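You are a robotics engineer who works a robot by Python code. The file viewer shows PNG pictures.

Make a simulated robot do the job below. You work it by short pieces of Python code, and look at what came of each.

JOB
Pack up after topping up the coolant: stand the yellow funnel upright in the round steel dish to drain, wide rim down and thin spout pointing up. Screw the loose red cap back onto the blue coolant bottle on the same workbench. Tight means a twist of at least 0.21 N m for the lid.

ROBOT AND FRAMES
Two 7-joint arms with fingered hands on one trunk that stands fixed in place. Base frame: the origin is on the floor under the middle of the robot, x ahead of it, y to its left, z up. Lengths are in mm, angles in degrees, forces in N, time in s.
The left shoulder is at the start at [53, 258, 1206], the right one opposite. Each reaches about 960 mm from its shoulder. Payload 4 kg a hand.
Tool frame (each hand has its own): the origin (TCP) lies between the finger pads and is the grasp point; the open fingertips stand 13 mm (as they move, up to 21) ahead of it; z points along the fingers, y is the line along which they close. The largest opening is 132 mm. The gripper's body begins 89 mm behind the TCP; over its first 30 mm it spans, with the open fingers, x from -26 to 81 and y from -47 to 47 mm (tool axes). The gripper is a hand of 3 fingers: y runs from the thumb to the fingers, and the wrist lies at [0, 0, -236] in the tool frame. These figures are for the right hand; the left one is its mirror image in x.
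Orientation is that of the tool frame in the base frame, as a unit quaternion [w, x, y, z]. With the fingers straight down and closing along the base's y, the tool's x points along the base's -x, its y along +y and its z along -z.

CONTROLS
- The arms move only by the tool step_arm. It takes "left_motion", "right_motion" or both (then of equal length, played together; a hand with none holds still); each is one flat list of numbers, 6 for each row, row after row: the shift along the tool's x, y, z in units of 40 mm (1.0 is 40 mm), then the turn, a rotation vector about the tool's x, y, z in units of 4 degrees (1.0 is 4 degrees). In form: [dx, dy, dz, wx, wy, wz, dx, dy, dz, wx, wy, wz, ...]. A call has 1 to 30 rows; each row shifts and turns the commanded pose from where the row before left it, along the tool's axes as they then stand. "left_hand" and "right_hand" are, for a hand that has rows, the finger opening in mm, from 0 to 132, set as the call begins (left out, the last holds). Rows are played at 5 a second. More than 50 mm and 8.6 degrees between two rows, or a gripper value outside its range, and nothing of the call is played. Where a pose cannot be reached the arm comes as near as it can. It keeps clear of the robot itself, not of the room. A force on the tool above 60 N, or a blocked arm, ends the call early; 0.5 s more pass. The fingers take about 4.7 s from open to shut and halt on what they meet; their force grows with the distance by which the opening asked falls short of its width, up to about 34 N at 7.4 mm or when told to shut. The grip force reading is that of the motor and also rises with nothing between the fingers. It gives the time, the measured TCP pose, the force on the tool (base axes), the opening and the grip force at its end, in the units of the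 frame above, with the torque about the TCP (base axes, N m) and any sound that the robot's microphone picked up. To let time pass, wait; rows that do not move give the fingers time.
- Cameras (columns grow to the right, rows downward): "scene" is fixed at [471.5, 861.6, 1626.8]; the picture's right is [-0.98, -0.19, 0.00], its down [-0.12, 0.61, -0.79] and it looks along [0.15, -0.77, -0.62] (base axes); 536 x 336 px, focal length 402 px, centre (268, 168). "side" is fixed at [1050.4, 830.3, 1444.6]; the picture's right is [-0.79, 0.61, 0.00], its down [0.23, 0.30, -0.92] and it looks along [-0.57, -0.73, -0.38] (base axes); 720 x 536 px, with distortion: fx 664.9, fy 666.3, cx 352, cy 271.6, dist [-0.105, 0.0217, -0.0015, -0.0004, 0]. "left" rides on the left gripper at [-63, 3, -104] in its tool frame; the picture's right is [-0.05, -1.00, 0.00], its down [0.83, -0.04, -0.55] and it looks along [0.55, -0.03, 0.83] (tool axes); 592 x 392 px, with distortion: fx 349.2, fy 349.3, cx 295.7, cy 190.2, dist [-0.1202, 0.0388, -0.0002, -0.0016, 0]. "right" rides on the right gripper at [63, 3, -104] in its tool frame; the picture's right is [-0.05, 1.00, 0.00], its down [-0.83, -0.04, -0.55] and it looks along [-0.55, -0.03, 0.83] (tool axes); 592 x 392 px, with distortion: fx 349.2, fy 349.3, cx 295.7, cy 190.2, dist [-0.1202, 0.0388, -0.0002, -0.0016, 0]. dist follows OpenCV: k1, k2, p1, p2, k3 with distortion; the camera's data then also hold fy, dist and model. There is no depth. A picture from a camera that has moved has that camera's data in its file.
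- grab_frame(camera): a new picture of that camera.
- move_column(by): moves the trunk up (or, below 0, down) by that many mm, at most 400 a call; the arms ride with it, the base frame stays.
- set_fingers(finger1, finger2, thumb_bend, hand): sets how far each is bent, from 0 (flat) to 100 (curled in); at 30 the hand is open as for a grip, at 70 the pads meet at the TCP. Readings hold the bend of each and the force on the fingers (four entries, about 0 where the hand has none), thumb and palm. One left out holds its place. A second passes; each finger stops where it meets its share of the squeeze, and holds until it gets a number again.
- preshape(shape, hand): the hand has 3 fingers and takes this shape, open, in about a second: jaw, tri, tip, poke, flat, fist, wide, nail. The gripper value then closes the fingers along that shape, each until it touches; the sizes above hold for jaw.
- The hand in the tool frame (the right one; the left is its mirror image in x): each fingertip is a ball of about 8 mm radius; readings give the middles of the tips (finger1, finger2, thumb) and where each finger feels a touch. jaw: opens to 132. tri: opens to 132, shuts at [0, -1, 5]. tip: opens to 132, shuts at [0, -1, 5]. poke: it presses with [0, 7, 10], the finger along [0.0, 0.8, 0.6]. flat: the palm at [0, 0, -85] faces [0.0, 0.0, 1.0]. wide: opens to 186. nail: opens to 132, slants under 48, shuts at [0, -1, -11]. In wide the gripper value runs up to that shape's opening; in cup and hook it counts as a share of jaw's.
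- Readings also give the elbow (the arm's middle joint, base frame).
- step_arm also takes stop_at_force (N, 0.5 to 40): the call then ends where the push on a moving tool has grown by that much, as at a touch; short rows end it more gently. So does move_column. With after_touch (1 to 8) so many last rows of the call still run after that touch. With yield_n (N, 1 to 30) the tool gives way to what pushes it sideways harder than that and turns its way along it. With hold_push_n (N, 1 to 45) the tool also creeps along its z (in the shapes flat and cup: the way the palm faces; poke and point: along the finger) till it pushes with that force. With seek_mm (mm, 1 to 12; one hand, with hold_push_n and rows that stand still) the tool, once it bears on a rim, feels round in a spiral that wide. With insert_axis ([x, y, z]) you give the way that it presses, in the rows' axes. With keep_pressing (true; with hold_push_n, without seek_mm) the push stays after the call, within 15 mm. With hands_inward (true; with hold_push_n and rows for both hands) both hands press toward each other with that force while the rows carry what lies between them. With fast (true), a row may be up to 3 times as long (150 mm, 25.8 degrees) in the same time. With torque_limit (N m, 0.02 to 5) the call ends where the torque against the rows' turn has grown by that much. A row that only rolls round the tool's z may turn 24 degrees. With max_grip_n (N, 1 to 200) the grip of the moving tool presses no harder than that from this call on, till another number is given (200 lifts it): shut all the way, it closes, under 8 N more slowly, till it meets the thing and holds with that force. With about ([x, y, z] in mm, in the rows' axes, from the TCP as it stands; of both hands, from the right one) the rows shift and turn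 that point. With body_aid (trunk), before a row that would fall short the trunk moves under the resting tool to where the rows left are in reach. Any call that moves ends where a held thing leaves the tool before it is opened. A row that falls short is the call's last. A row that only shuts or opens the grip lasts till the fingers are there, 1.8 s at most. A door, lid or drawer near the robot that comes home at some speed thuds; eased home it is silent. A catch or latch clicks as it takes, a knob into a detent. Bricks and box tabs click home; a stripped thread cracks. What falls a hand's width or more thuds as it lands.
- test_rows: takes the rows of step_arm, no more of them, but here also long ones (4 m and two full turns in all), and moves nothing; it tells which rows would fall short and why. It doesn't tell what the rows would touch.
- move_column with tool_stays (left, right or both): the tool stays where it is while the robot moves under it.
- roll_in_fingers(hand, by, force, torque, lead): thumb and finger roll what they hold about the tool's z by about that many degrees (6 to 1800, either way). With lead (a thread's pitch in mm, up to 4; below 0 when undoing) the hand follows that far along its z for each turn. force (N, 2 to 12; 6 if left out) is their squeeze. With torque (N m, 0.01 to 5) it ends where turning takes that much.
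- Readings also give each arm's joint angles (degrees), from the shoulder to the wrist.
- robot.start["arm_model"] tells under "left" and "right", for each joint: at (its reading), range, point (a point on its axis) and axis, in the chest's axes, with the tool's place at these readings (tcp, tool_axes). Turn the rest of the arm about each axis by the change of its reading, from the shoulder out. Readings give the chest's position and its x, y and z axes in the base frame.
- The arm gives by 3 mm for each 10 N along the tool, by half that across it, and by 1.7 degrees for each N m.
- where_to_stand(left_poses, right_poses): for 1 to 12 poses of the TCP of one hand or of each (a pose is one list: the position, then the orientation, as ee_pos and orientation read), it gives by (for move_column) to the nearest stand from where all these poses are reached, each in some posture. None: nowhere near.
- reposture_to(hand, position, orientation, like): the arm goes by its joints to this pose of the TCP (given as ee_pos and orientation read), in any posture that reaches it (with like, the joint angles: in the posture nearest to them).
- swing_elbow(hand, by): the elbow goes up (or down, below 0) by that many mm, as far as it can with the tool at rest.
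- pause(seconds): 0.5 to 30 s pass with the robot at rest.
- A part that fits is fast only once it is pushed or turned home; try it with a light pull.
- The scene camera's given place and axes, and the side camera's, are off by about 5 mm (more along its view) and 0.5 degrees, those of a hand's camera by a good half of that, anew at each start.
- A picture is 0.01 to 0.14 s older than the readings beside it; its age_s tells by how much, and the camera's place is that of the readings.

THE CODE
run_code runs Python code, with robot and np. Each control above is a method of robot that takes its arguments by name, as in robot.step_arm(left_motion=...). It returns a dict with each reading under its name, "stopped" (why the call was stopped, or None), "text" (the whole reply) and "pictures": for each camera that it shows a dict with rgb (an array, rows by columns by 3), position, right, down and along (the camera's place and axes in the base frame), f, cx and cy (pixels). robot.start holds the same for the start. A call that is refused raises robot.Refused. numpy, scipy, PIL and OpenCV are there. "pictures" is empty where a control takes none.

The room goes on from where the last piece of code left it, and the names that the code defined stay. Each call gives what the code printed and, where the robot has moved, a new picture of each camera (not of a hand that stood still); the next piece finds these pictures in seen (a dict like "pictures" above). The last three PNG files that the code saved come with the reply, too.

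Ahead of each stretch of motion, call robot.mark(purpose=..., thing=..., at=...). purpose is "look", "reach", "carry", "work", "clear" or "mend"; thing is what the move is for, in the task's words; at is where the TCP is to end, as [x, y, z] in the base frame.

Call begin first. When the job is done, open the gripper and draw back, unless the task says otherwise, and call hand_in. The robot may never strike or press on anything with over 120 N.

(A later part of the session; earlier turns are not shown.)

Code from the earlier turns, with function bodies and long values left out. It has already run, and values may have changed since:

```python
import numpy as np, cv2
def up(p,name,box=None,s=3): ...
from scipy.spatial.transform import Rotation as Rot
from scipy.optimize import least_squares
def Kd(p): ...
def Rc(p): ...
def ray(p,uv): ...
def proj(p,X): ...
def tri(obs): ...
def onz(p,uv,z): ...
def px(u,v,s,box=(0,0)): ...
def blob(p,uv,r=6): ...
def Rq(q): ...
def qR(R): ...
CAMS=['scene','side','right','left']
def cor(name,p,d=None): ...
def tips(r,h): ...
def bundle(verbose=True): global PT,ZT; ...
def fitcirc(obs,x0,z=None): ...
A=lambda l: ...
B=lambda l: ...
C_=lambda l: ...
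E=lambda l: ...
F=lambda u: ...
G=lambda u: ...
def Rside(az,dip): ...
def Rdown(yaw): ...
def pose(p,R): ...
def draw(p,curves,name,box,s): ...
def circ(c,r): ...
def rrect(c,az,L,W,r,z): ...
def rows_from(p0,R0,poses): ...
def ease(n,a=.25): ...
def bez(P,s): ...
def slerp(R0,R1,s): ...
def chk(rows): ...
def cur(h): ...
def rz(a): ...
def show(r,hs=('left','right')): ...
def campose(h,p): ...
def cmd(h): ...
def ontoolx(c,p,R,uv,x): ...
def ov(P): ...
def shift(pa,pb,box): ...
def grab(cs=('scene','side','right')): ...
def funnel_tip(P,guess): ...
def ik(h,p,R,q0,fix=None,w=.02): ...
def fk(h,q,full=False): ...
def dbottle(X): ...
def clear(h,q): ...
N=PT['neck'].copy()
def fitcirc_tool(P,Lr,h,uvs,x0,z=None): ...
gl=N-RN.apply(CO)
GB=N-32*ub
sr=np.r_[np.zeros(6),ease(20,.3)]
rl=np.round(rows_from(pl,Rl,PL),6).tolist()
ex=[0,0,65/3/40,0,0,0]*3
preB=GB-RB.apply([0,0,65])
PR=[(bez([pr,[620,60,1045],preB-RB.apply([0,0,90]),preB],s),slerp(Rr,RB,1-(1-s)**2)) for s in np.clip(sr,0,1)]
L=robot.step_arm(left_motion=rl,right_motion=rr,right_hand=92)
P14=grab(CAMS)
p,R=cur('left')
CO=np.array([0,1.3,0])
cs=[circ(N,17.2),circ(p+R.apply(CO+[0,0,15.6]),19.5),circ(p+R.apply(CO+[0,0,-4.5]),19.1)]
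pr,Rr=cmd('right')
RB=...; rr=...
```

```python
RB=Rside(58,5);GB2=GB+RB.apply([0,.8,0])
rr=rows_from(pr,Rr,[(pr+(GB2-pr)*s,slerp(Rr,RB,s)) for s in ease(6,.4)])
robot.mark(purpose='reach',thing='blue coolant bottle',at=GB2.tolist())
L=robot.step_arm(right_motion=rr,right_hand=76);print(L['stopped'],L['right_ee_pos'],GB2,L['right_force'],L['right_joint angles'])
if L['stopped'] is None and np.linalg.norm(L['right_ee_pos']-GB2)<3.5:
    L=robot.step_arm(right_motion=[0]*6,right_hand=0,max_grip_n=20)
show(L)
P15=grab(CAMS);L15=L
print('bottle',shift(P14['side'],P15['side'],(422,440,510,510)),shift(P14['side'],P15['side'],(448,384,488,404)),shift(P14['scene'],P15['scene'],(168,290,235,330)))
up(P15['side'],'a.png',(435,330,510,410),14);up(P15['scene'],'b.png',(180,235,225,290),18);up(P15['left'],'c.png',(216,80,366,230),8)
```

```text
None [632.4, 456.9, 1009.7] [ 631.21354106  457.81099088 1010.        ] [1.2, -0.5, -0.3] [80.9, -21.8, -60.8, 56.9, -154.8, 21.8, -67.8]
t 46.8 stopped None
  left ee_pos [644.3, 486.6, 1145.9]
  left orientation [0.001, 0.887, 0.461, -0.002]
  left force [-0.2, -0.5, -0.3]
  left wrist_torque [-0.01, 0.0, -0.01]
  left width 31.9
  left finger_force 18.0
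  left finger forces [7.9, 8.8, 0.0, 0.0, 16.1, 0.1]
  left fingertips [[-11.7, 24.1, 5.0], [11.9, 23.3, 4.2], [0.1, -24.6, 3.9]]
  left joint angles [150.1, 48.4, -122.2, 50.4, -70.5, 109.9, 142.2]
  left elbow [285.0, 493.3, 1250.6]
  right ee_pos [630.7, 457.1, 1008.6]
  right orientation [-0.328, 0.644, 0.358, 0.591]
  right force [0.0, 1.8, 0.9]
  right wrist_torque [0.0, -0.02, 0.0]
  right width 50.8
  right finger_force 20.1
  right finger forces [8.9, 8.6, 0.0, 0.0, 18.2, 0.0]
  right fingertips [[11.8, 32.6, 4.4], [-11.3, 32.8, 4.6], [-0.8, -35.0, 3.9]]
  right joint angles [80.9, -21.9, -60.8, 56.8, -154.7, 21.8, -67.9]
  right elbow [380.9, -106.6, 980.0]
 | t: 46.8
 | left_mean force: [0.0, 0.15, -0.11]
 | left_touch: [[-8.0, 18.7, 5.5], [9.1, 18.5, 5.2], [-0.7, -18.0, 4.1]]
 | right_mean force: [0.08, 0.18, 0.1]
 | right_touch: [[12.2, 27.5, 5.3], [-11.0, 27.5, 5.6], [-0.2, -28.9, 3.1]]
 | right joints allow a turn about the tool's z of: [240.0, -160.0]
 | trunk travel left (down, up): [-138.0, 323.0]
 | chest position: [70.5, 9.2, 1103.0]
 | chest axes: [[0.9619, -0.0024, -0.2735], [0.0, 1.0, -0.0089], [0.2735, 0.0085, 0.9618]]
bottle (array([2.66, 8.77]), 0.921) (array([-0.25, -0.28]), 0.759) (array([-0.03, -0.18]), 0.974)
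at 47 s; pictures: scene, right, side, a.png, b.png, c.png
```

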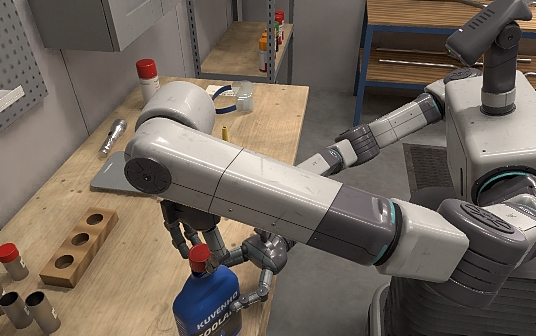

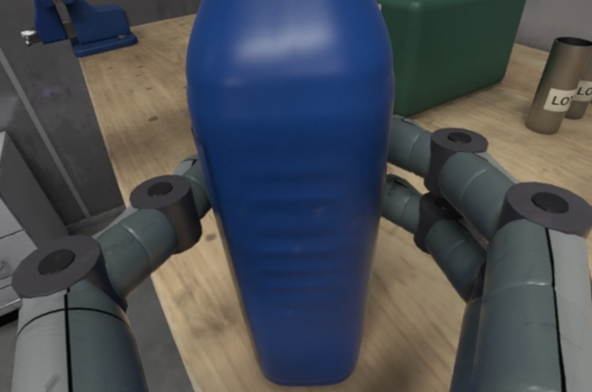

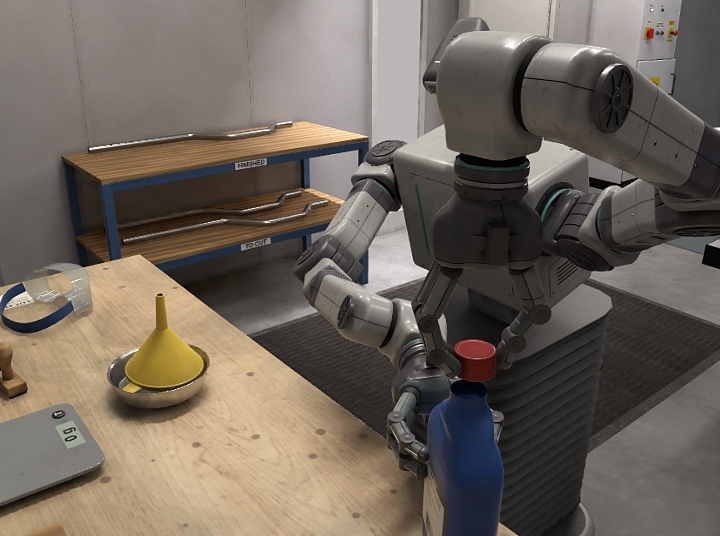

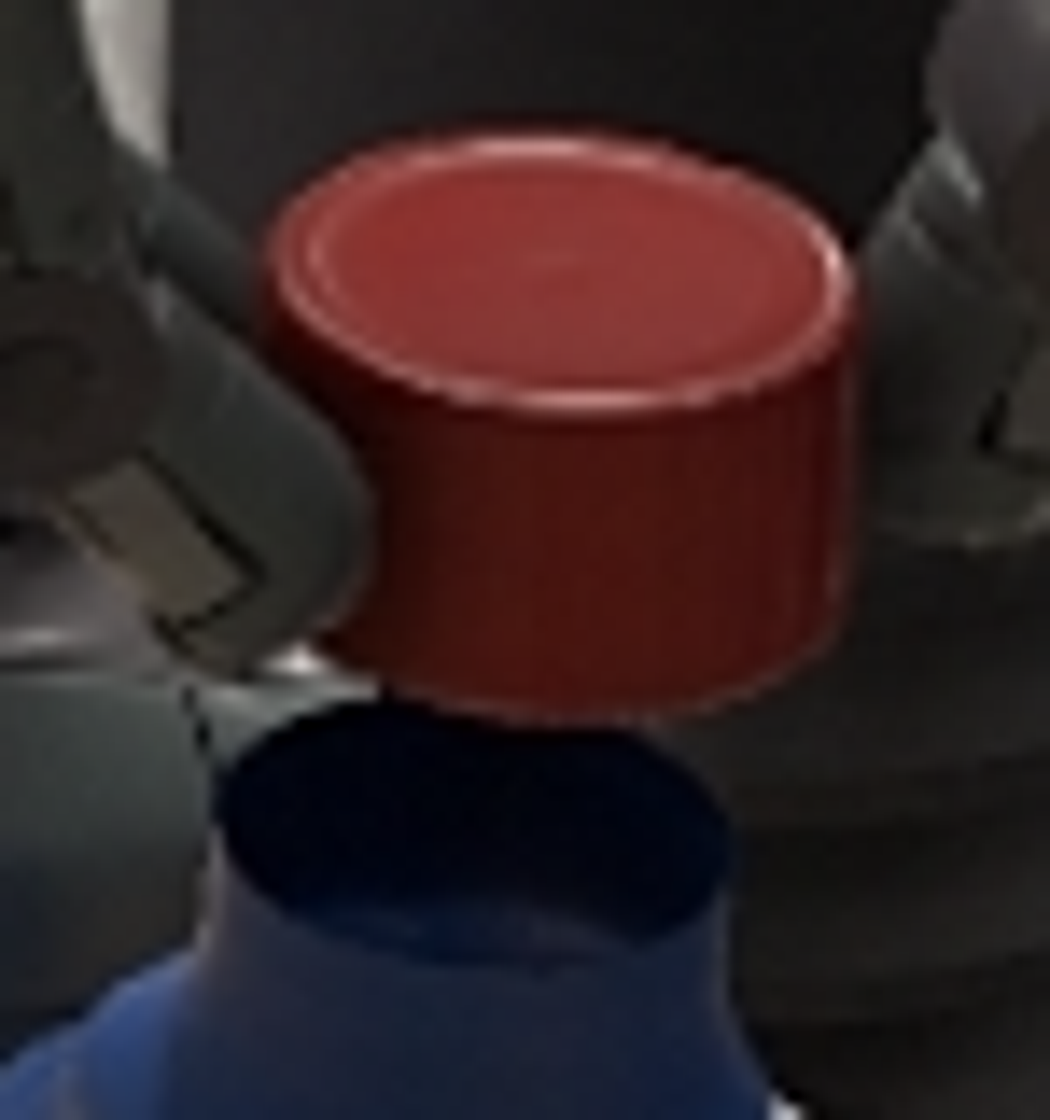

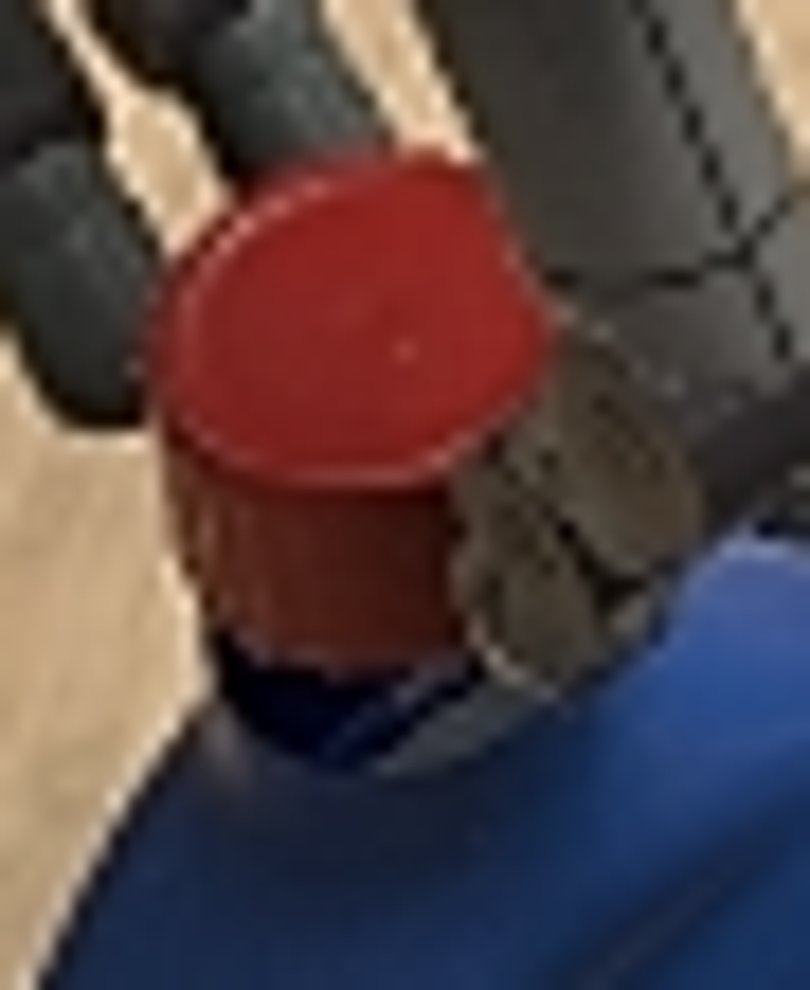

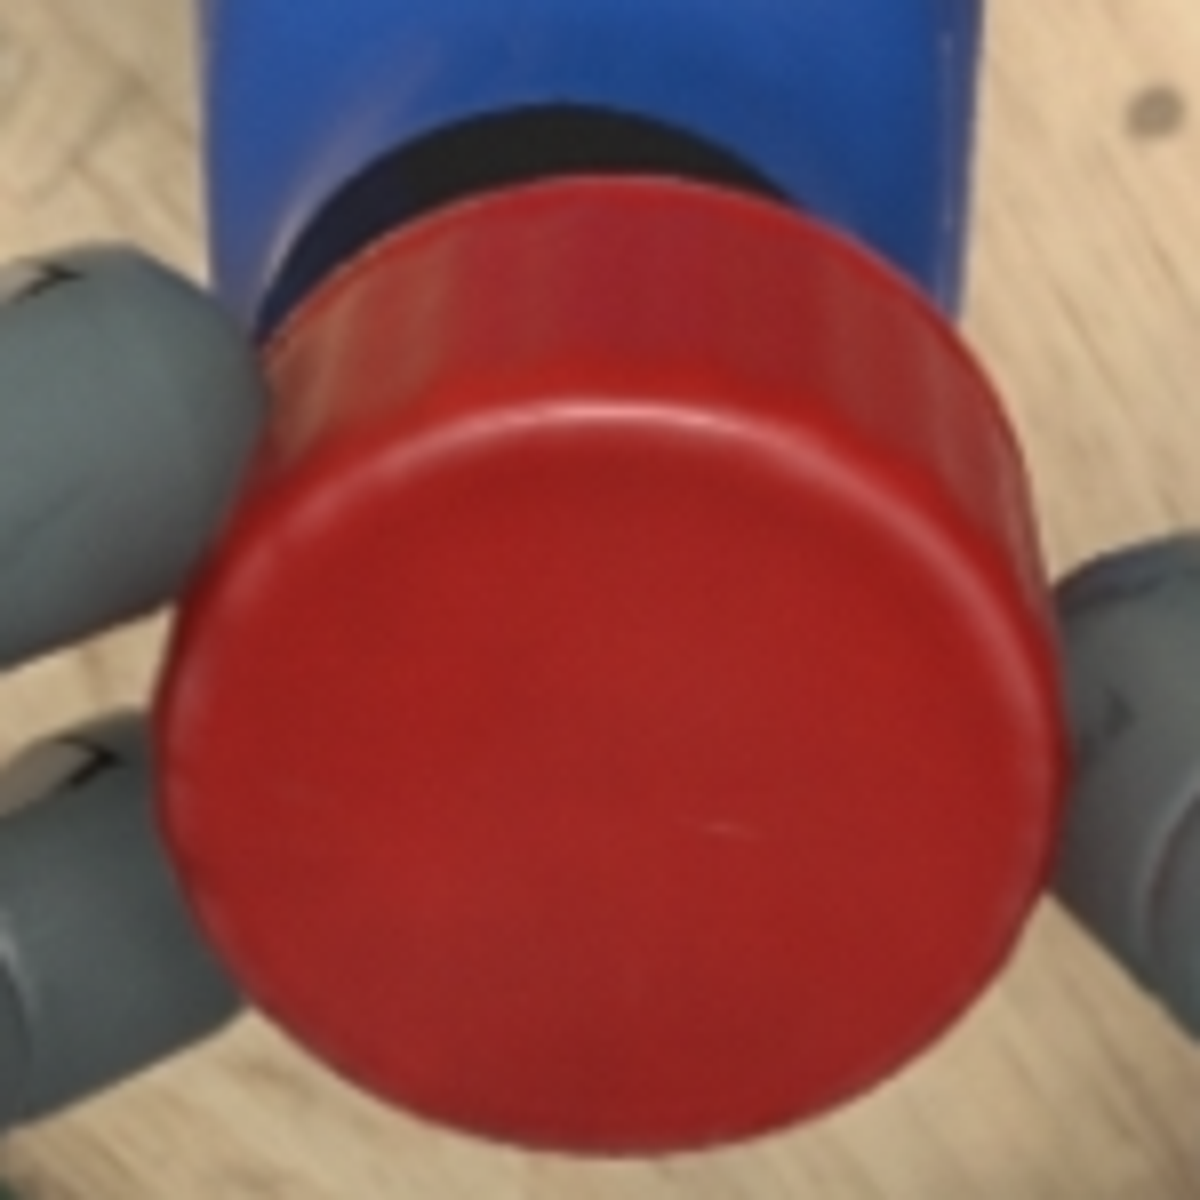

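```python
cS,cD,cL=cor('scene',P15['scene']),cor('side',P15['side']),cor('left',P15['left'])
a_=lambda l:[px(*u,14,(435,330)) for u in l];b_=lambda l:[px(*u,18,(180,235)) for u in l];c_=lambda l:[px(*u,8,(216,80)) for u in l]
neck=[(cD,a_([(215,805),(738,850),(300,708),(520,972),(290,915),(660,938)])),(cS,b_([(215,670),(260,740),(370,772),(470,745)])),(cL,c_([(255,320),(330,195),(440,122),(560,99),(690,127),(780,185)]))]
bot=[(cD,a_([(325,650),(440,708),(570,727),(720,712),(820,648)])),(cS,b_([(250,658),(340,682),(440,665)])),(cL,c_([(270,345),(400,232),(610,171),(810,215),(960,335)]))]
top=[(cD,a_([(268,265),(856,280),(540,127),(380,160),(740,172),(580,412),(400,385),(760,380)])),(cS,b_([(148,365),(400,150),(250,197),(340,490),(200,450),(480,440)])),(cL,c_([(155,760),(1068,780),(620,1157),(280,1030),(960,1025),(610,385),(350,470),(880,460)]))]
def cres(obs,c,n,r):
    Rr=Rot.from_rotvec(np.radians([n[0],n[1],0]));t=np.linspace(0,2*np.pi,1441);X=Rr.apply(np.c_[r*np.cos(t),r*np.sin(t),0*t])+c;o=[]
    for p,uvs in obs:
        cc=proj(p,X)
        for uv in uvs:
            i=np.linalg.norm(cc[:-1]-uv,axis=1).argmin();e=cc[i+1]-cc[i];e/=np.linalg.norm(e);w=np.array(uv)-cc[i];o.append(e[0]*w[1]-e[1]*w[0])
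    return o
def f(x):
    sh=lambda obs:[((dict(p,position=p['position']+x[11:14]) if p is cL else p),u) for p,u in obs]
    ax=Rot.from_rotvec(np.radians([x[6],x[7],0])).apply([0,0,1])
    return np.r_[cres(sh(neck),x[:3],(0,0),17.1),cres(sh(bot),x[3:6],x[6:8],x[8]),cres(sh(top),x[3:6]+ax*x[10],x[6:8],x[9]),x[11:14]*.15]
s=least_squares(f,np.r_[N,645.5,485.8,1130.3,.1,.1,19.5,19.2,20,.1,.1,.1],x_scale=1)
print(s.x.round(2),np.sqrt((s.fun**2).mean()))
p,R=cur('left');print('bottom in tool',R.inv().apply(s.x[3:6]-p),'tilt in tool',R.inv().apply([s.x[6],s.x[7],0]));print(cmd('left')[0],gl)
FIT=s.x
```

```text
[ 6.48850e+02  4.84560e+02  1.11115e+03  6.45880e+02  4.85970e+02
  1.13030e+03  2.80000e-01  1.20000e-01  1.95700e+01  1.85800e+01
  2.19200e+01  4.70000e-01 -5.20000e-01  1.54000e+00] 0.38986734290827035
bottom in tool [ 0.46474123  1.65285977 15.59559742] tilt in tool [ 0.25830999  0.16125971 -0.00116677]
[ 645.06754152  486.30135766 1145.36760266] [ 647.20054742  485.62449327 1146.58979657]
at 47 s; pictures: scene, side
```

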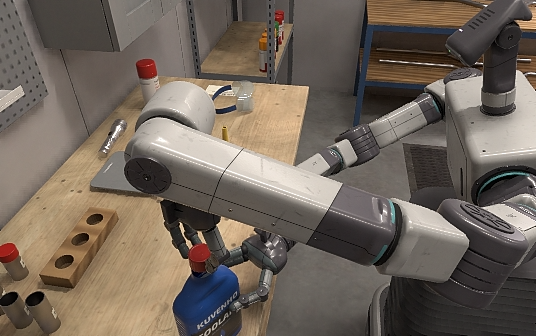

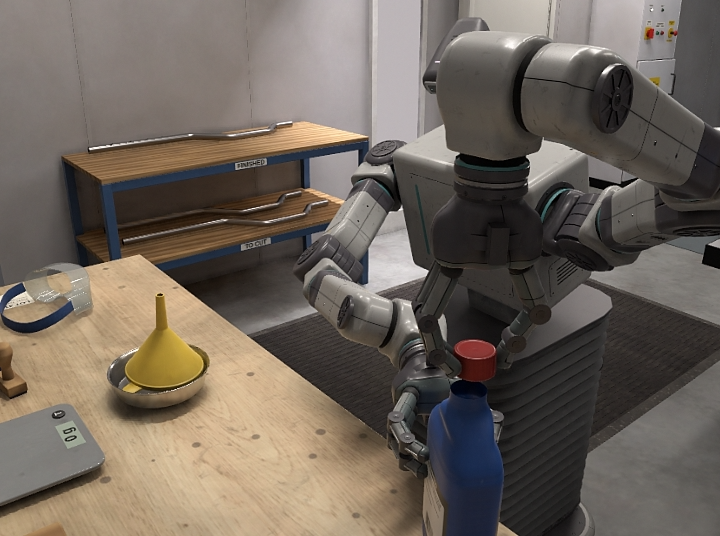

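```python
p0,R0=cmd('left');dxy=np.array([2.7,-1.3,0])
ps=[(p0+dxy*a-[0,0,d],R0) for a,d in[(.5,4),(.9,9),(1,13),(1,16),(1,19),(1,22),(1,25),(1,28),(1,31),(1,34),(1,37),(1,40)]]
robot.mark(purpose='carry',thing='red cap',at=(p0+dxy-[0,0,30]).tolist())
L=robot.step_arm(left_motion=np.round(rows_from(p0,R0,ps),6).tolist(),stop_at_force=4);show(L)
P16=grab(CAMS);L16=L
up(P16['side'],'a.png',(425,345,515,435),12);up(P16['scene'],'b.png',(180,240,230,295),18)
print('cap in hand',shift(P15['left'],P16['left'],(245,125,340,228)))
```

```text
t 48.1 stopped stopped in row 4 (left hand): the force on the tool changed by as much as was asked; the commanded pose now lies on the row's line, as far along as the tool got
  left ee_pos [647.0, 486.0, 1139.2]
  left orientation [0.002, 0.887, 0.461, -0.001]
  left force [0.1, 0.7, -0.1]
  left wrist_torque [-0.02, 0.03, -0.01]
  left width 32.0
  left finger_force 17.6
  left finger forces [8.6, 9.2, 0.0, 0.0, 17.0, 0.0]
  left fingertips [[-12.1, 23.0, 4.8], [11.9, 23.3, 4.2], [0.5, -25.3, 3.9]]
  left joint angles [149.4, 48.8, -121.9, 51.2, -70.6, 109.1, 142.8]
  left elbow [283.5, 497.2, 1251.8]
  right ee_pos [631.9, 455.9, 1010.3]
  right orientation [-0.328, 0.645, 0.357, 0.591]
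  right force [-0.6, -0.2, 0.4]
  right wrist_torque [-0.01, -0.02, 0.06]
  right width 50.8
  right finger_force 19.7
  right finger forces [9.3, 8.9, 0.0, 0.1, 18.9, 0.1]
  right fingertips [[11.8, 32.6, 4.4], [-11.3, 32.8, 4.6], [0.3, -34.0, 3.8]]
  right joint angles [81.0, -21.5, -61.0, 57.1, -154.3, 21.8, -68.0]
  right elbow [382.8, -108.2, 980.8]
 | t: 48.1
 | left_touch: [[-9.1, 18.4, 4.7], [9.0, 18.0, 5.1], [-0.5, -19.0, 3.6]]
 | right_touch: [[12.0, 27.9, 5.1], [-11.0, 27.8, 4.9], [0.2, -28.5, 4.8]]
 | left joints allow a turn about the tool's z of: [310.0, -30.0]
 | trunk travel left (down, up): [-139.0, 323.0]
 | chest position: [70.5, 9.2, 1102.9]
 | chest axes: [[0.9618, -0.0024, -0.2736], [0.0, 1.0, -0.0088], [0.2736, 0.0085, 0.9618]]
 | stopped in row 4 (left hand): the force on the tool changed by as much as was asked; the commanded pose now lies on the row's line, as far along as the tool got
cap in hand (array([1.56, 0.38]), 0.993)
at 48 s; pictures: scene, left, side, a.png, b.png
```

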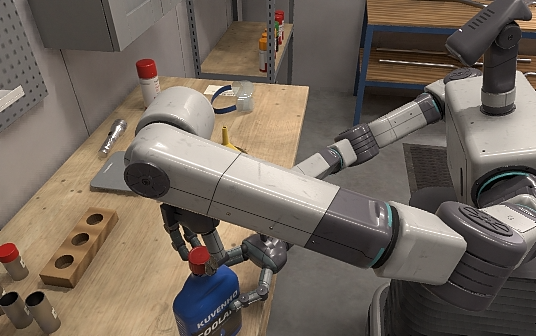

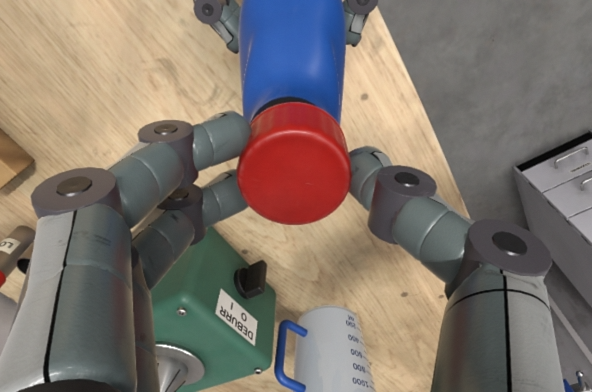

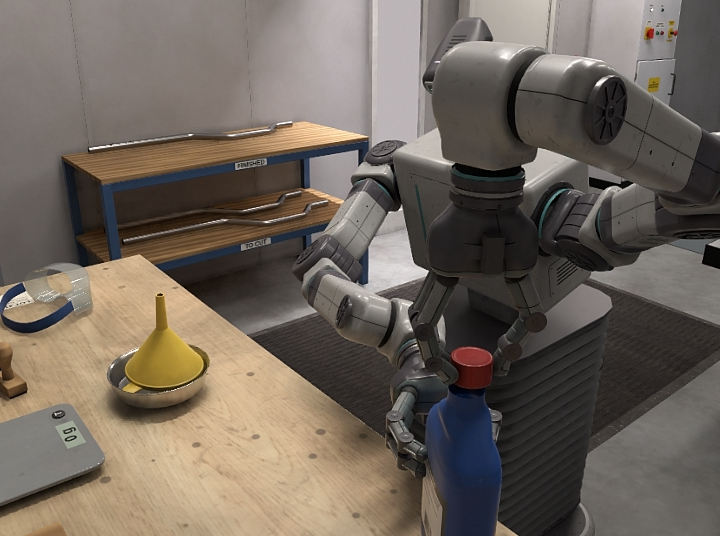

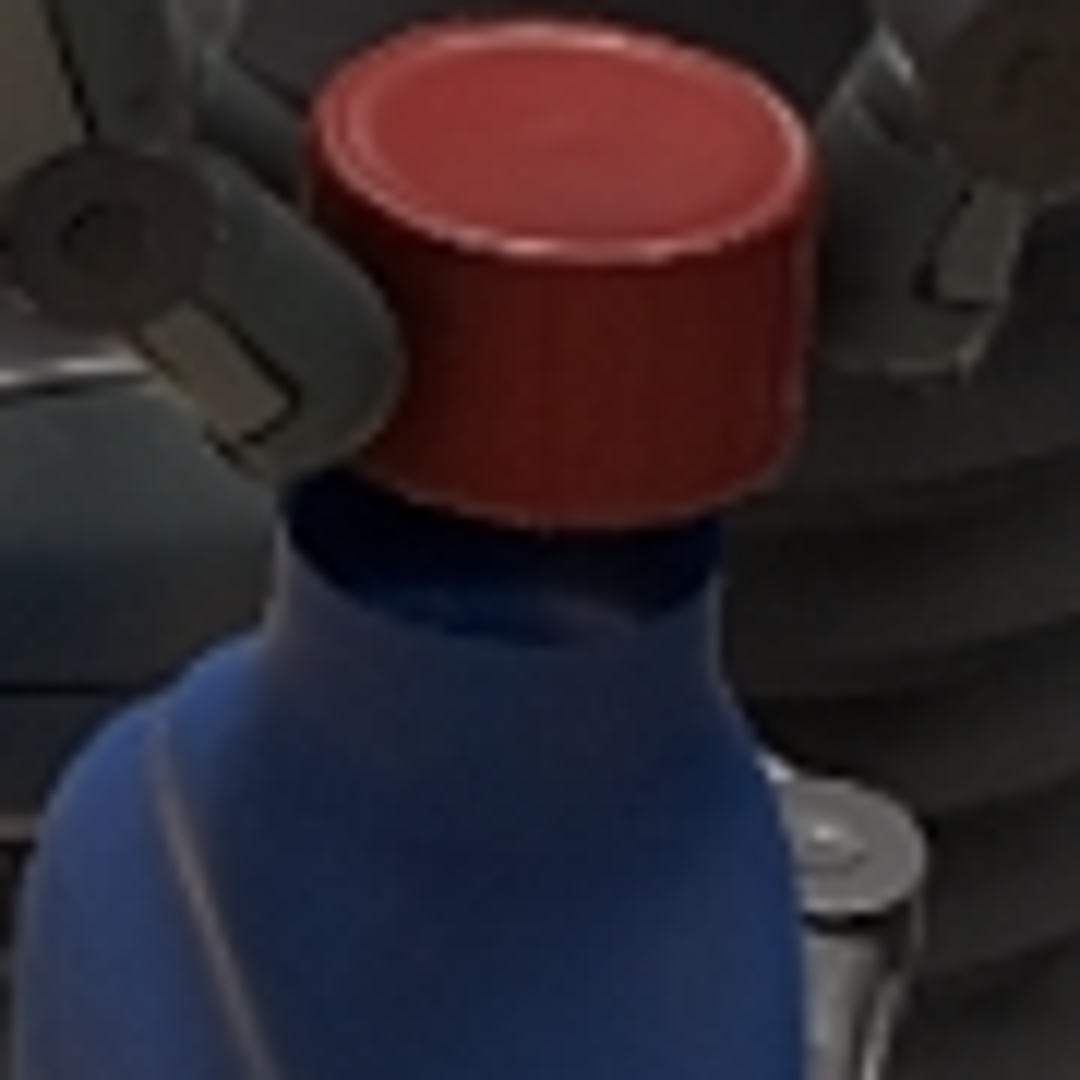

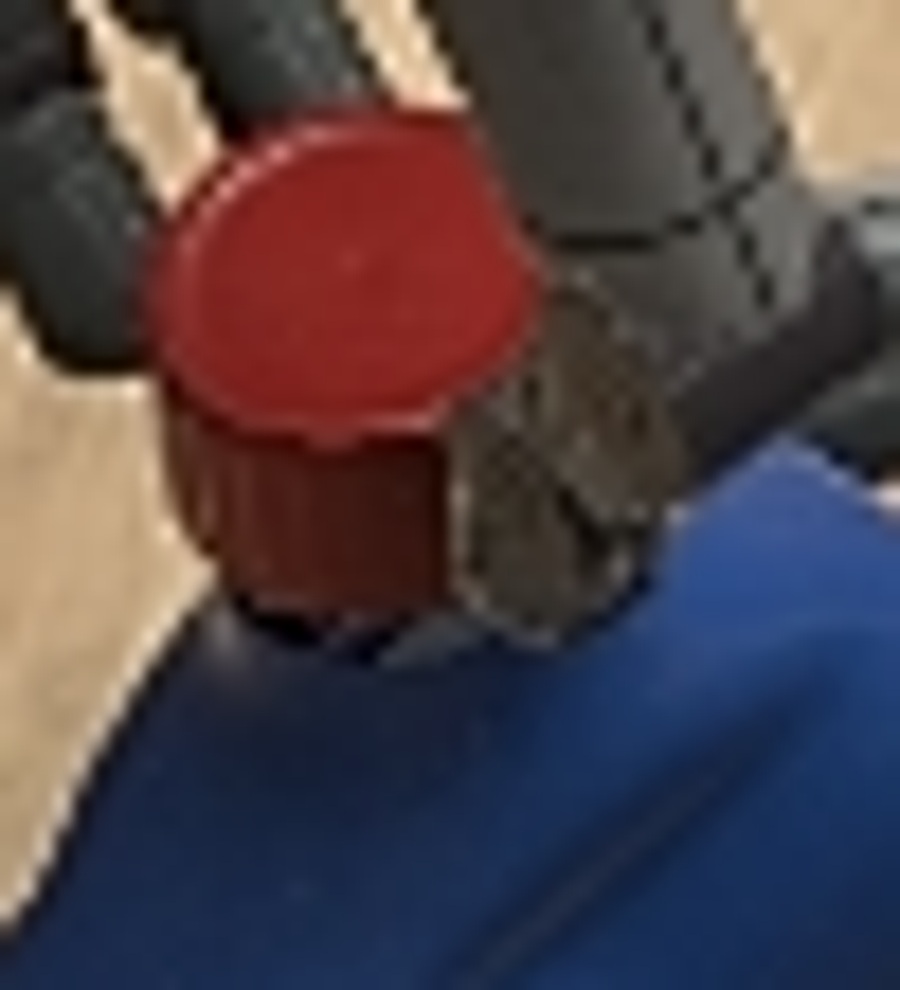

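```python
print('right cam: bottle',shift(P15['right'],P16['right'],(170,5,410,110)),'bottle foot',shift(P15['right'],P16['right'],(255,365,365,390)),'bg',shift(P15['right'],P16['right'],(420,10,585,110)),shift(P15['right'],P16['right'],(15,5,170,130)),'table near',shift(P15['right'],P16['right'],(385,290,460,385)))
print('left cam bg',shift(P15['left'],P16['left'],(165,250,380,385)))
for P in(P14,P15,P16):
    im=P['side']['rgb'].astype(float);b=im[...,2]-im[...,0]
    print([np.round(im[v,416:432,0]).astype(int).tolist() for v in(520,)],np.round(b[500,494:506]).astype(int).tolist())
up(P16['side'],'a.png',(435,330,510,410),14);up(P16['scene'],'b.png',(180,235,225,290),18);up(P16['left'],'c.png',(216,80,366,230),8)
print(cmd('left')[0],cmd('right')[0],GB2)
```

```text
right cam: bottle (array([-0.14,  0.01]), 0.998) bottle foot (array([-0.22, -0.05]), 0.998) bg (array([-1.37, -0.54]), 0.997) (array([ 0.24, -0.24]), 0.998) table near (array([-0.17,  0.59]), 0.994)
left cam bg (array([1.79, 6.04]), 0.979)
[[162, 159, 160, 163, 165, 164, 160, 96, 158, 154, 122, 110, 112, 132, 159, 155]] [26, 28, 29, 29, 27, 23, 16, 8, 1, -1, -3, -3]
[[86, 83, 84, 87, 89, 88, 78, 68, 140, 122, 85, 74, 93, 108, 135, 135]] [26, 28, 27, 27, 25, 21, 15, 7, 1, -1, -2, -2]
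[[90, 87, 90, 93, 92, 73, 108, 134, 95, 74, 81, 91, 123, 133, 135, 136]] [28, 28, 26, 22, 14, 6, 1, -2, -3, -3, -3, -2]
[ 647.88013506  484.95994676 1137.61525739] [ 632.19286529  455.92438157 1010.1157321 ] [ 631.21354106  457.81099088 1010.        ]
at 48 s; pictures: scene, side, a.png, b.png, c.png
```

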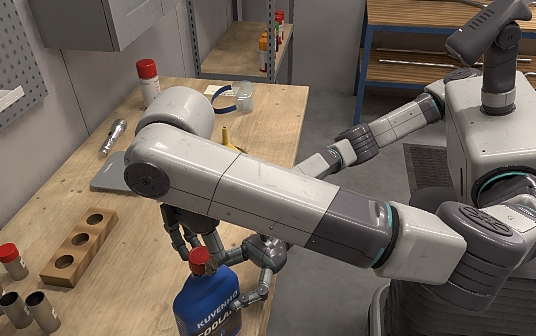

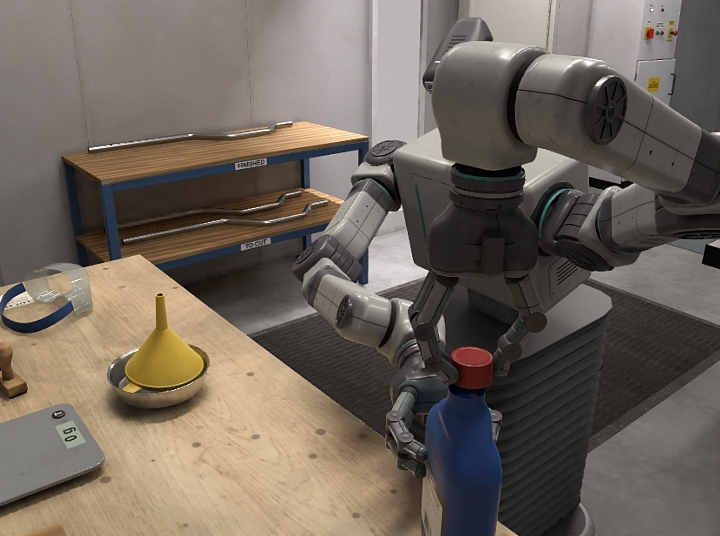

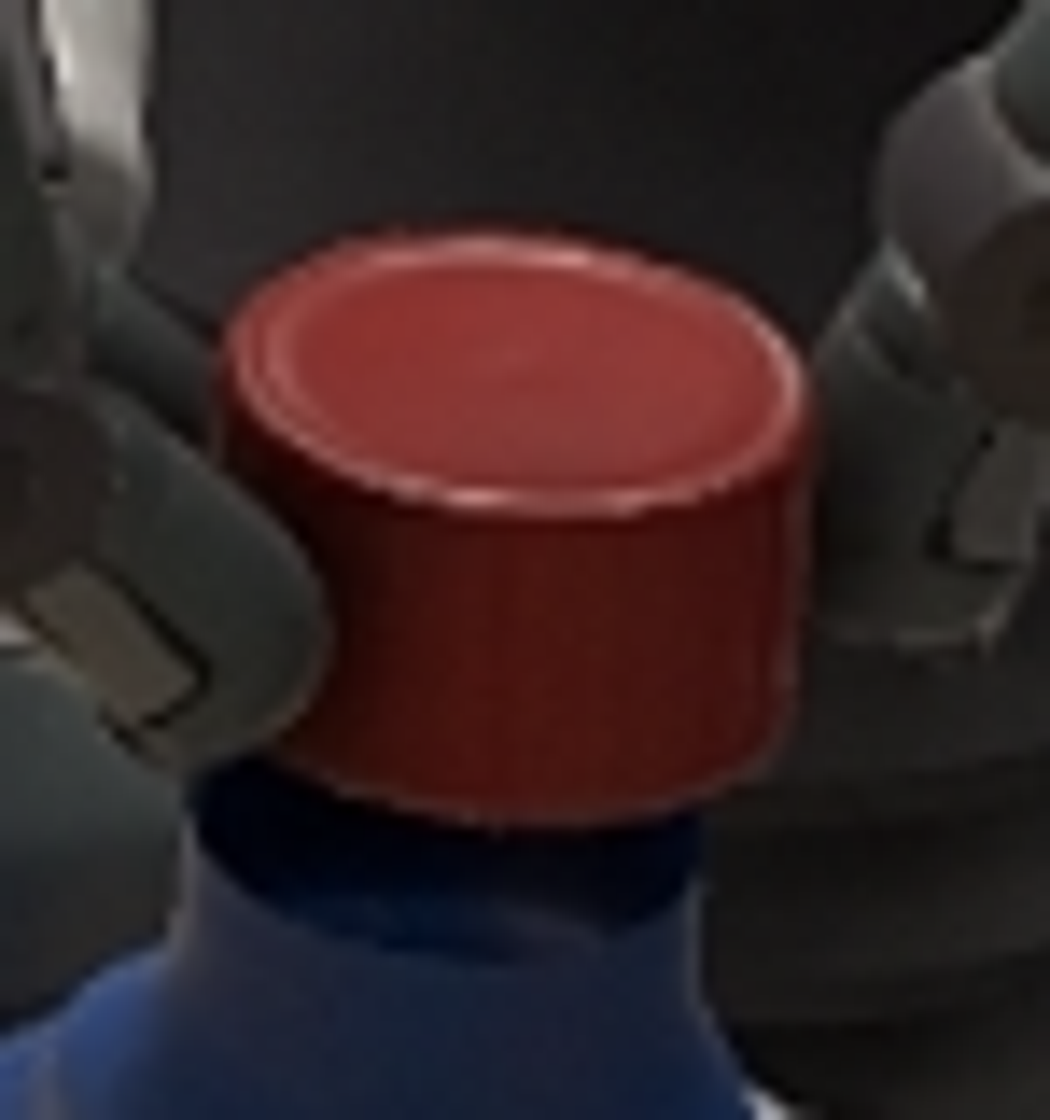

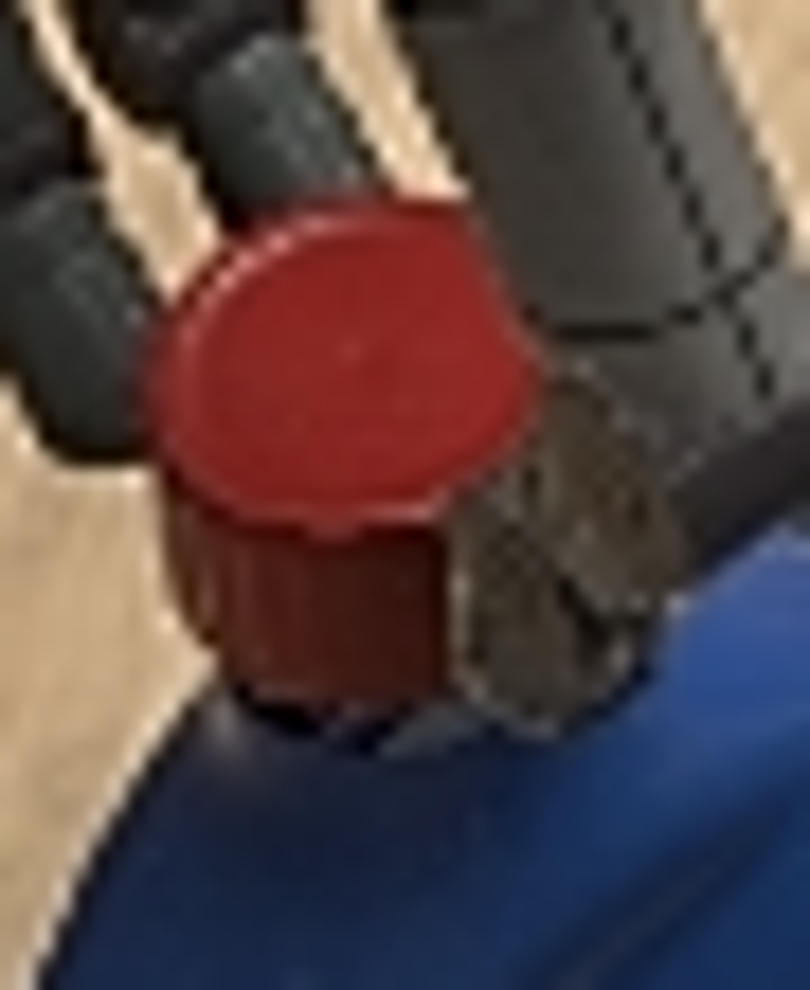

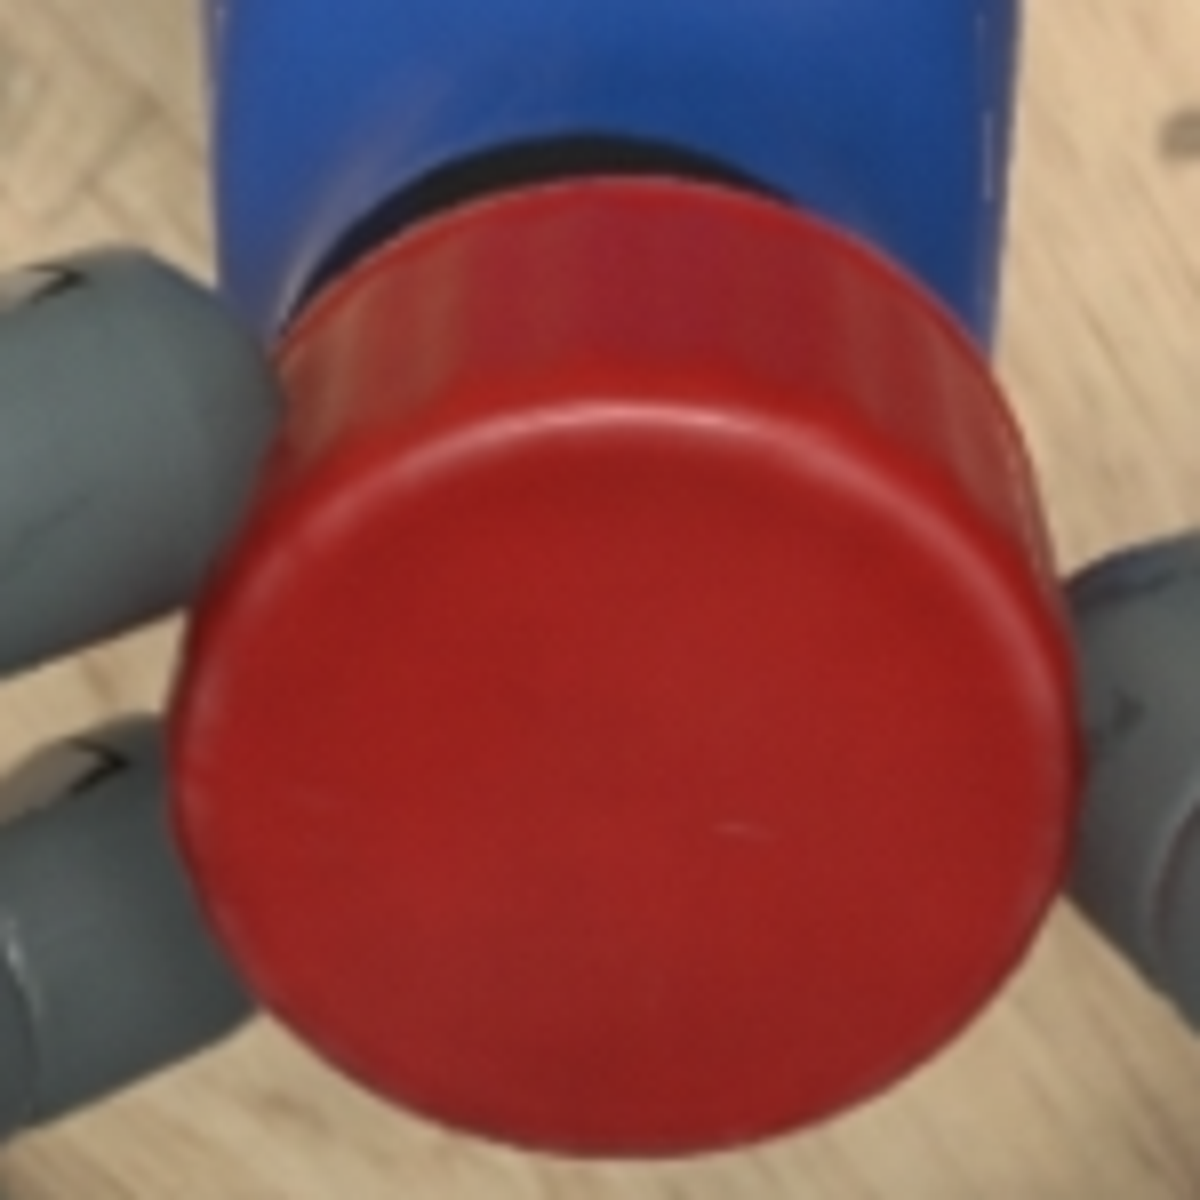

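```python
cS,cD,cL=cor('scene',P16['scene']),cor('side',P16['side']),cor('left',P16['left'])
neck=[(cD,a_([(187,800),(709,845),(490,967),(262,908),(635,932)])),(cS,b_([(255,728),(370,763),(470,738)])),(cL,c_([(285,310),(350,222),(470,150),(590,129),(700,150),(775,190)]))]
bot=[(cD,a_([(275,752),(400,812),(520,831),(670,818),(770,765)])),(cS,b_([(260,705),(340,720),(440,700)])),(cL,c_([(283,345),(410,233),(620,172),(820,216),(970,340)]))]
top=[(cD,a_([(222,365),(812,388),(495,228),(335,260),(695,276),(535,514),(355,485),(715,485)])),(cS,b_([(145,400),(400,197),(250,235),(340,530),(200,490),(460,490)])),(cL,c_([(168,760),(1082,785),(633,1161),(293,1033),(973,1029),(622,387),(362,472),(892,463)]))]
s=least_squares(f,np.r_[N,647.5,485.8,1123.3,.1,.1,19.5,19.2,20,.1,.1,.1],x_scale=1)
np.set_printoptions(suppress=True);print(s.x.round(2),np.sqrt((s.fun**2).mean()))
dxy=np.r_[s.x[:2]-s.x[3:5],0];print(dxy)
assert np.linalg.norm(dxy)<4
p0,R0=cmd('left')
ps=[(p0+dxy*a-[0,0,d],R0) for a,d in[(.5,-.7),(1,-.7),(1,0)]+[(1,k*1.2) for k in range(1,16)]]
L=robot.step_arm(left_motion=np.round(rows_from(p0,R0,ps),6).tolist(),stop_at_force=3);show(L)
P17=grab(CAMS);L17=L
def three(P): up(P['side'],'a.png',(435,330,510,410),14);up(P['scene'],'b.png',(180,235,225,290),18);up(P['left'],'c.png',(216,80,366,230),8)
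three(P17)
print('cap in hand',shift(P15['left'],P17['left'],(245,125,340,228)))
```

```text
[ 649.72  483.1  1110.95  648.01  484.72 1122.57    0.42   -0.23   19.47
   18.55   22.33    0.6     0.08    1.01] 0.3512910179050676
[ 1.71188831 -1.62368752  0.        ]
t 49.8 stopped stopped in row 6 (left hand): the force on the tool changed by as much as was asked; the commanded pose now lies on the row's line, as far along as the tool got
  left ee_pos [648.4, 484.4, 1137.9]
  left orientation [0.001, 0.887, 0.461, -0.002]
  left force [0.1, -0.5, 0.5]
  left wrist_torque [0.04, 0.04, -0.03]
  left width 31.9
  left finger_force 18.6
  left finger forces [8.8, 8.7, 0.1, 0.0, 16.9, 0.0]
  left fingertips [[-12.1, 24.0, 4.9], [11.9, 23.3, 4.2], [0.5, -25.3, 3.9]]
  left joint angles [149.0, 48.4, -121.8, 50.6, -70.5, 109.1, 142.7]
  left elbow [285.0, 493.7, 1248.3]
  right ee_pos [632.2, 455.4, 1010.5]
  right orientation [-0.329, 0.644, 0.358, 0.59]
  right force [-0.2, 2.0, 0.1]
  right wrist_torque [0.04, 0.05, 0.06]
  right width 50.8
  right finger_force 19.9
  right finger forces [9.2, 8.6, 0.1, 0.0, 19.2, 0.1]
  right fingertips [[11.8, 32.6, 4.4], [-11.3, 32.8, 4.6], [0.3, -34.0, 3.8]]
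  right joint angles [81.1, -21.4, -61.1, 57.2, -154.0, 21.7, -68.1]
  right elbow [380.8, -109.1, 981.8]
 | t: 49.8
 | left_touch: [[-9.7, 19.3, 5.1], [9.3, 18.8, 4.7], [-1.0, -18.9, 3.9]]
 | right_touch: [[11.5, 28.0, 4.4], [-11.4, 27.6, 4.9], [-0.3, -28.9, 3.6]]
 | left joints allow a turn about the tool's z of: [310.0, -30.0]
 | trunk travel left (down, up): [-139.0, 323.0]
 | chest position: [70.7, 9.4, 1103.0]
 | chest axes: [[0.9618, -0.0024, -0.2737], [0.0, 1.0, -0.009], [0.2737, 0.0087, 0.9618]]
 | stopped in row 6 (left hand): the force on the tool changed by as much as was asked; the commanded pose now lies on the row's line, as far along as the tool got
cap in hand (array([1.45, 0.29]), 0.99)
at 50 s; pictures: scene, side, a.png, b.png, c.png
```

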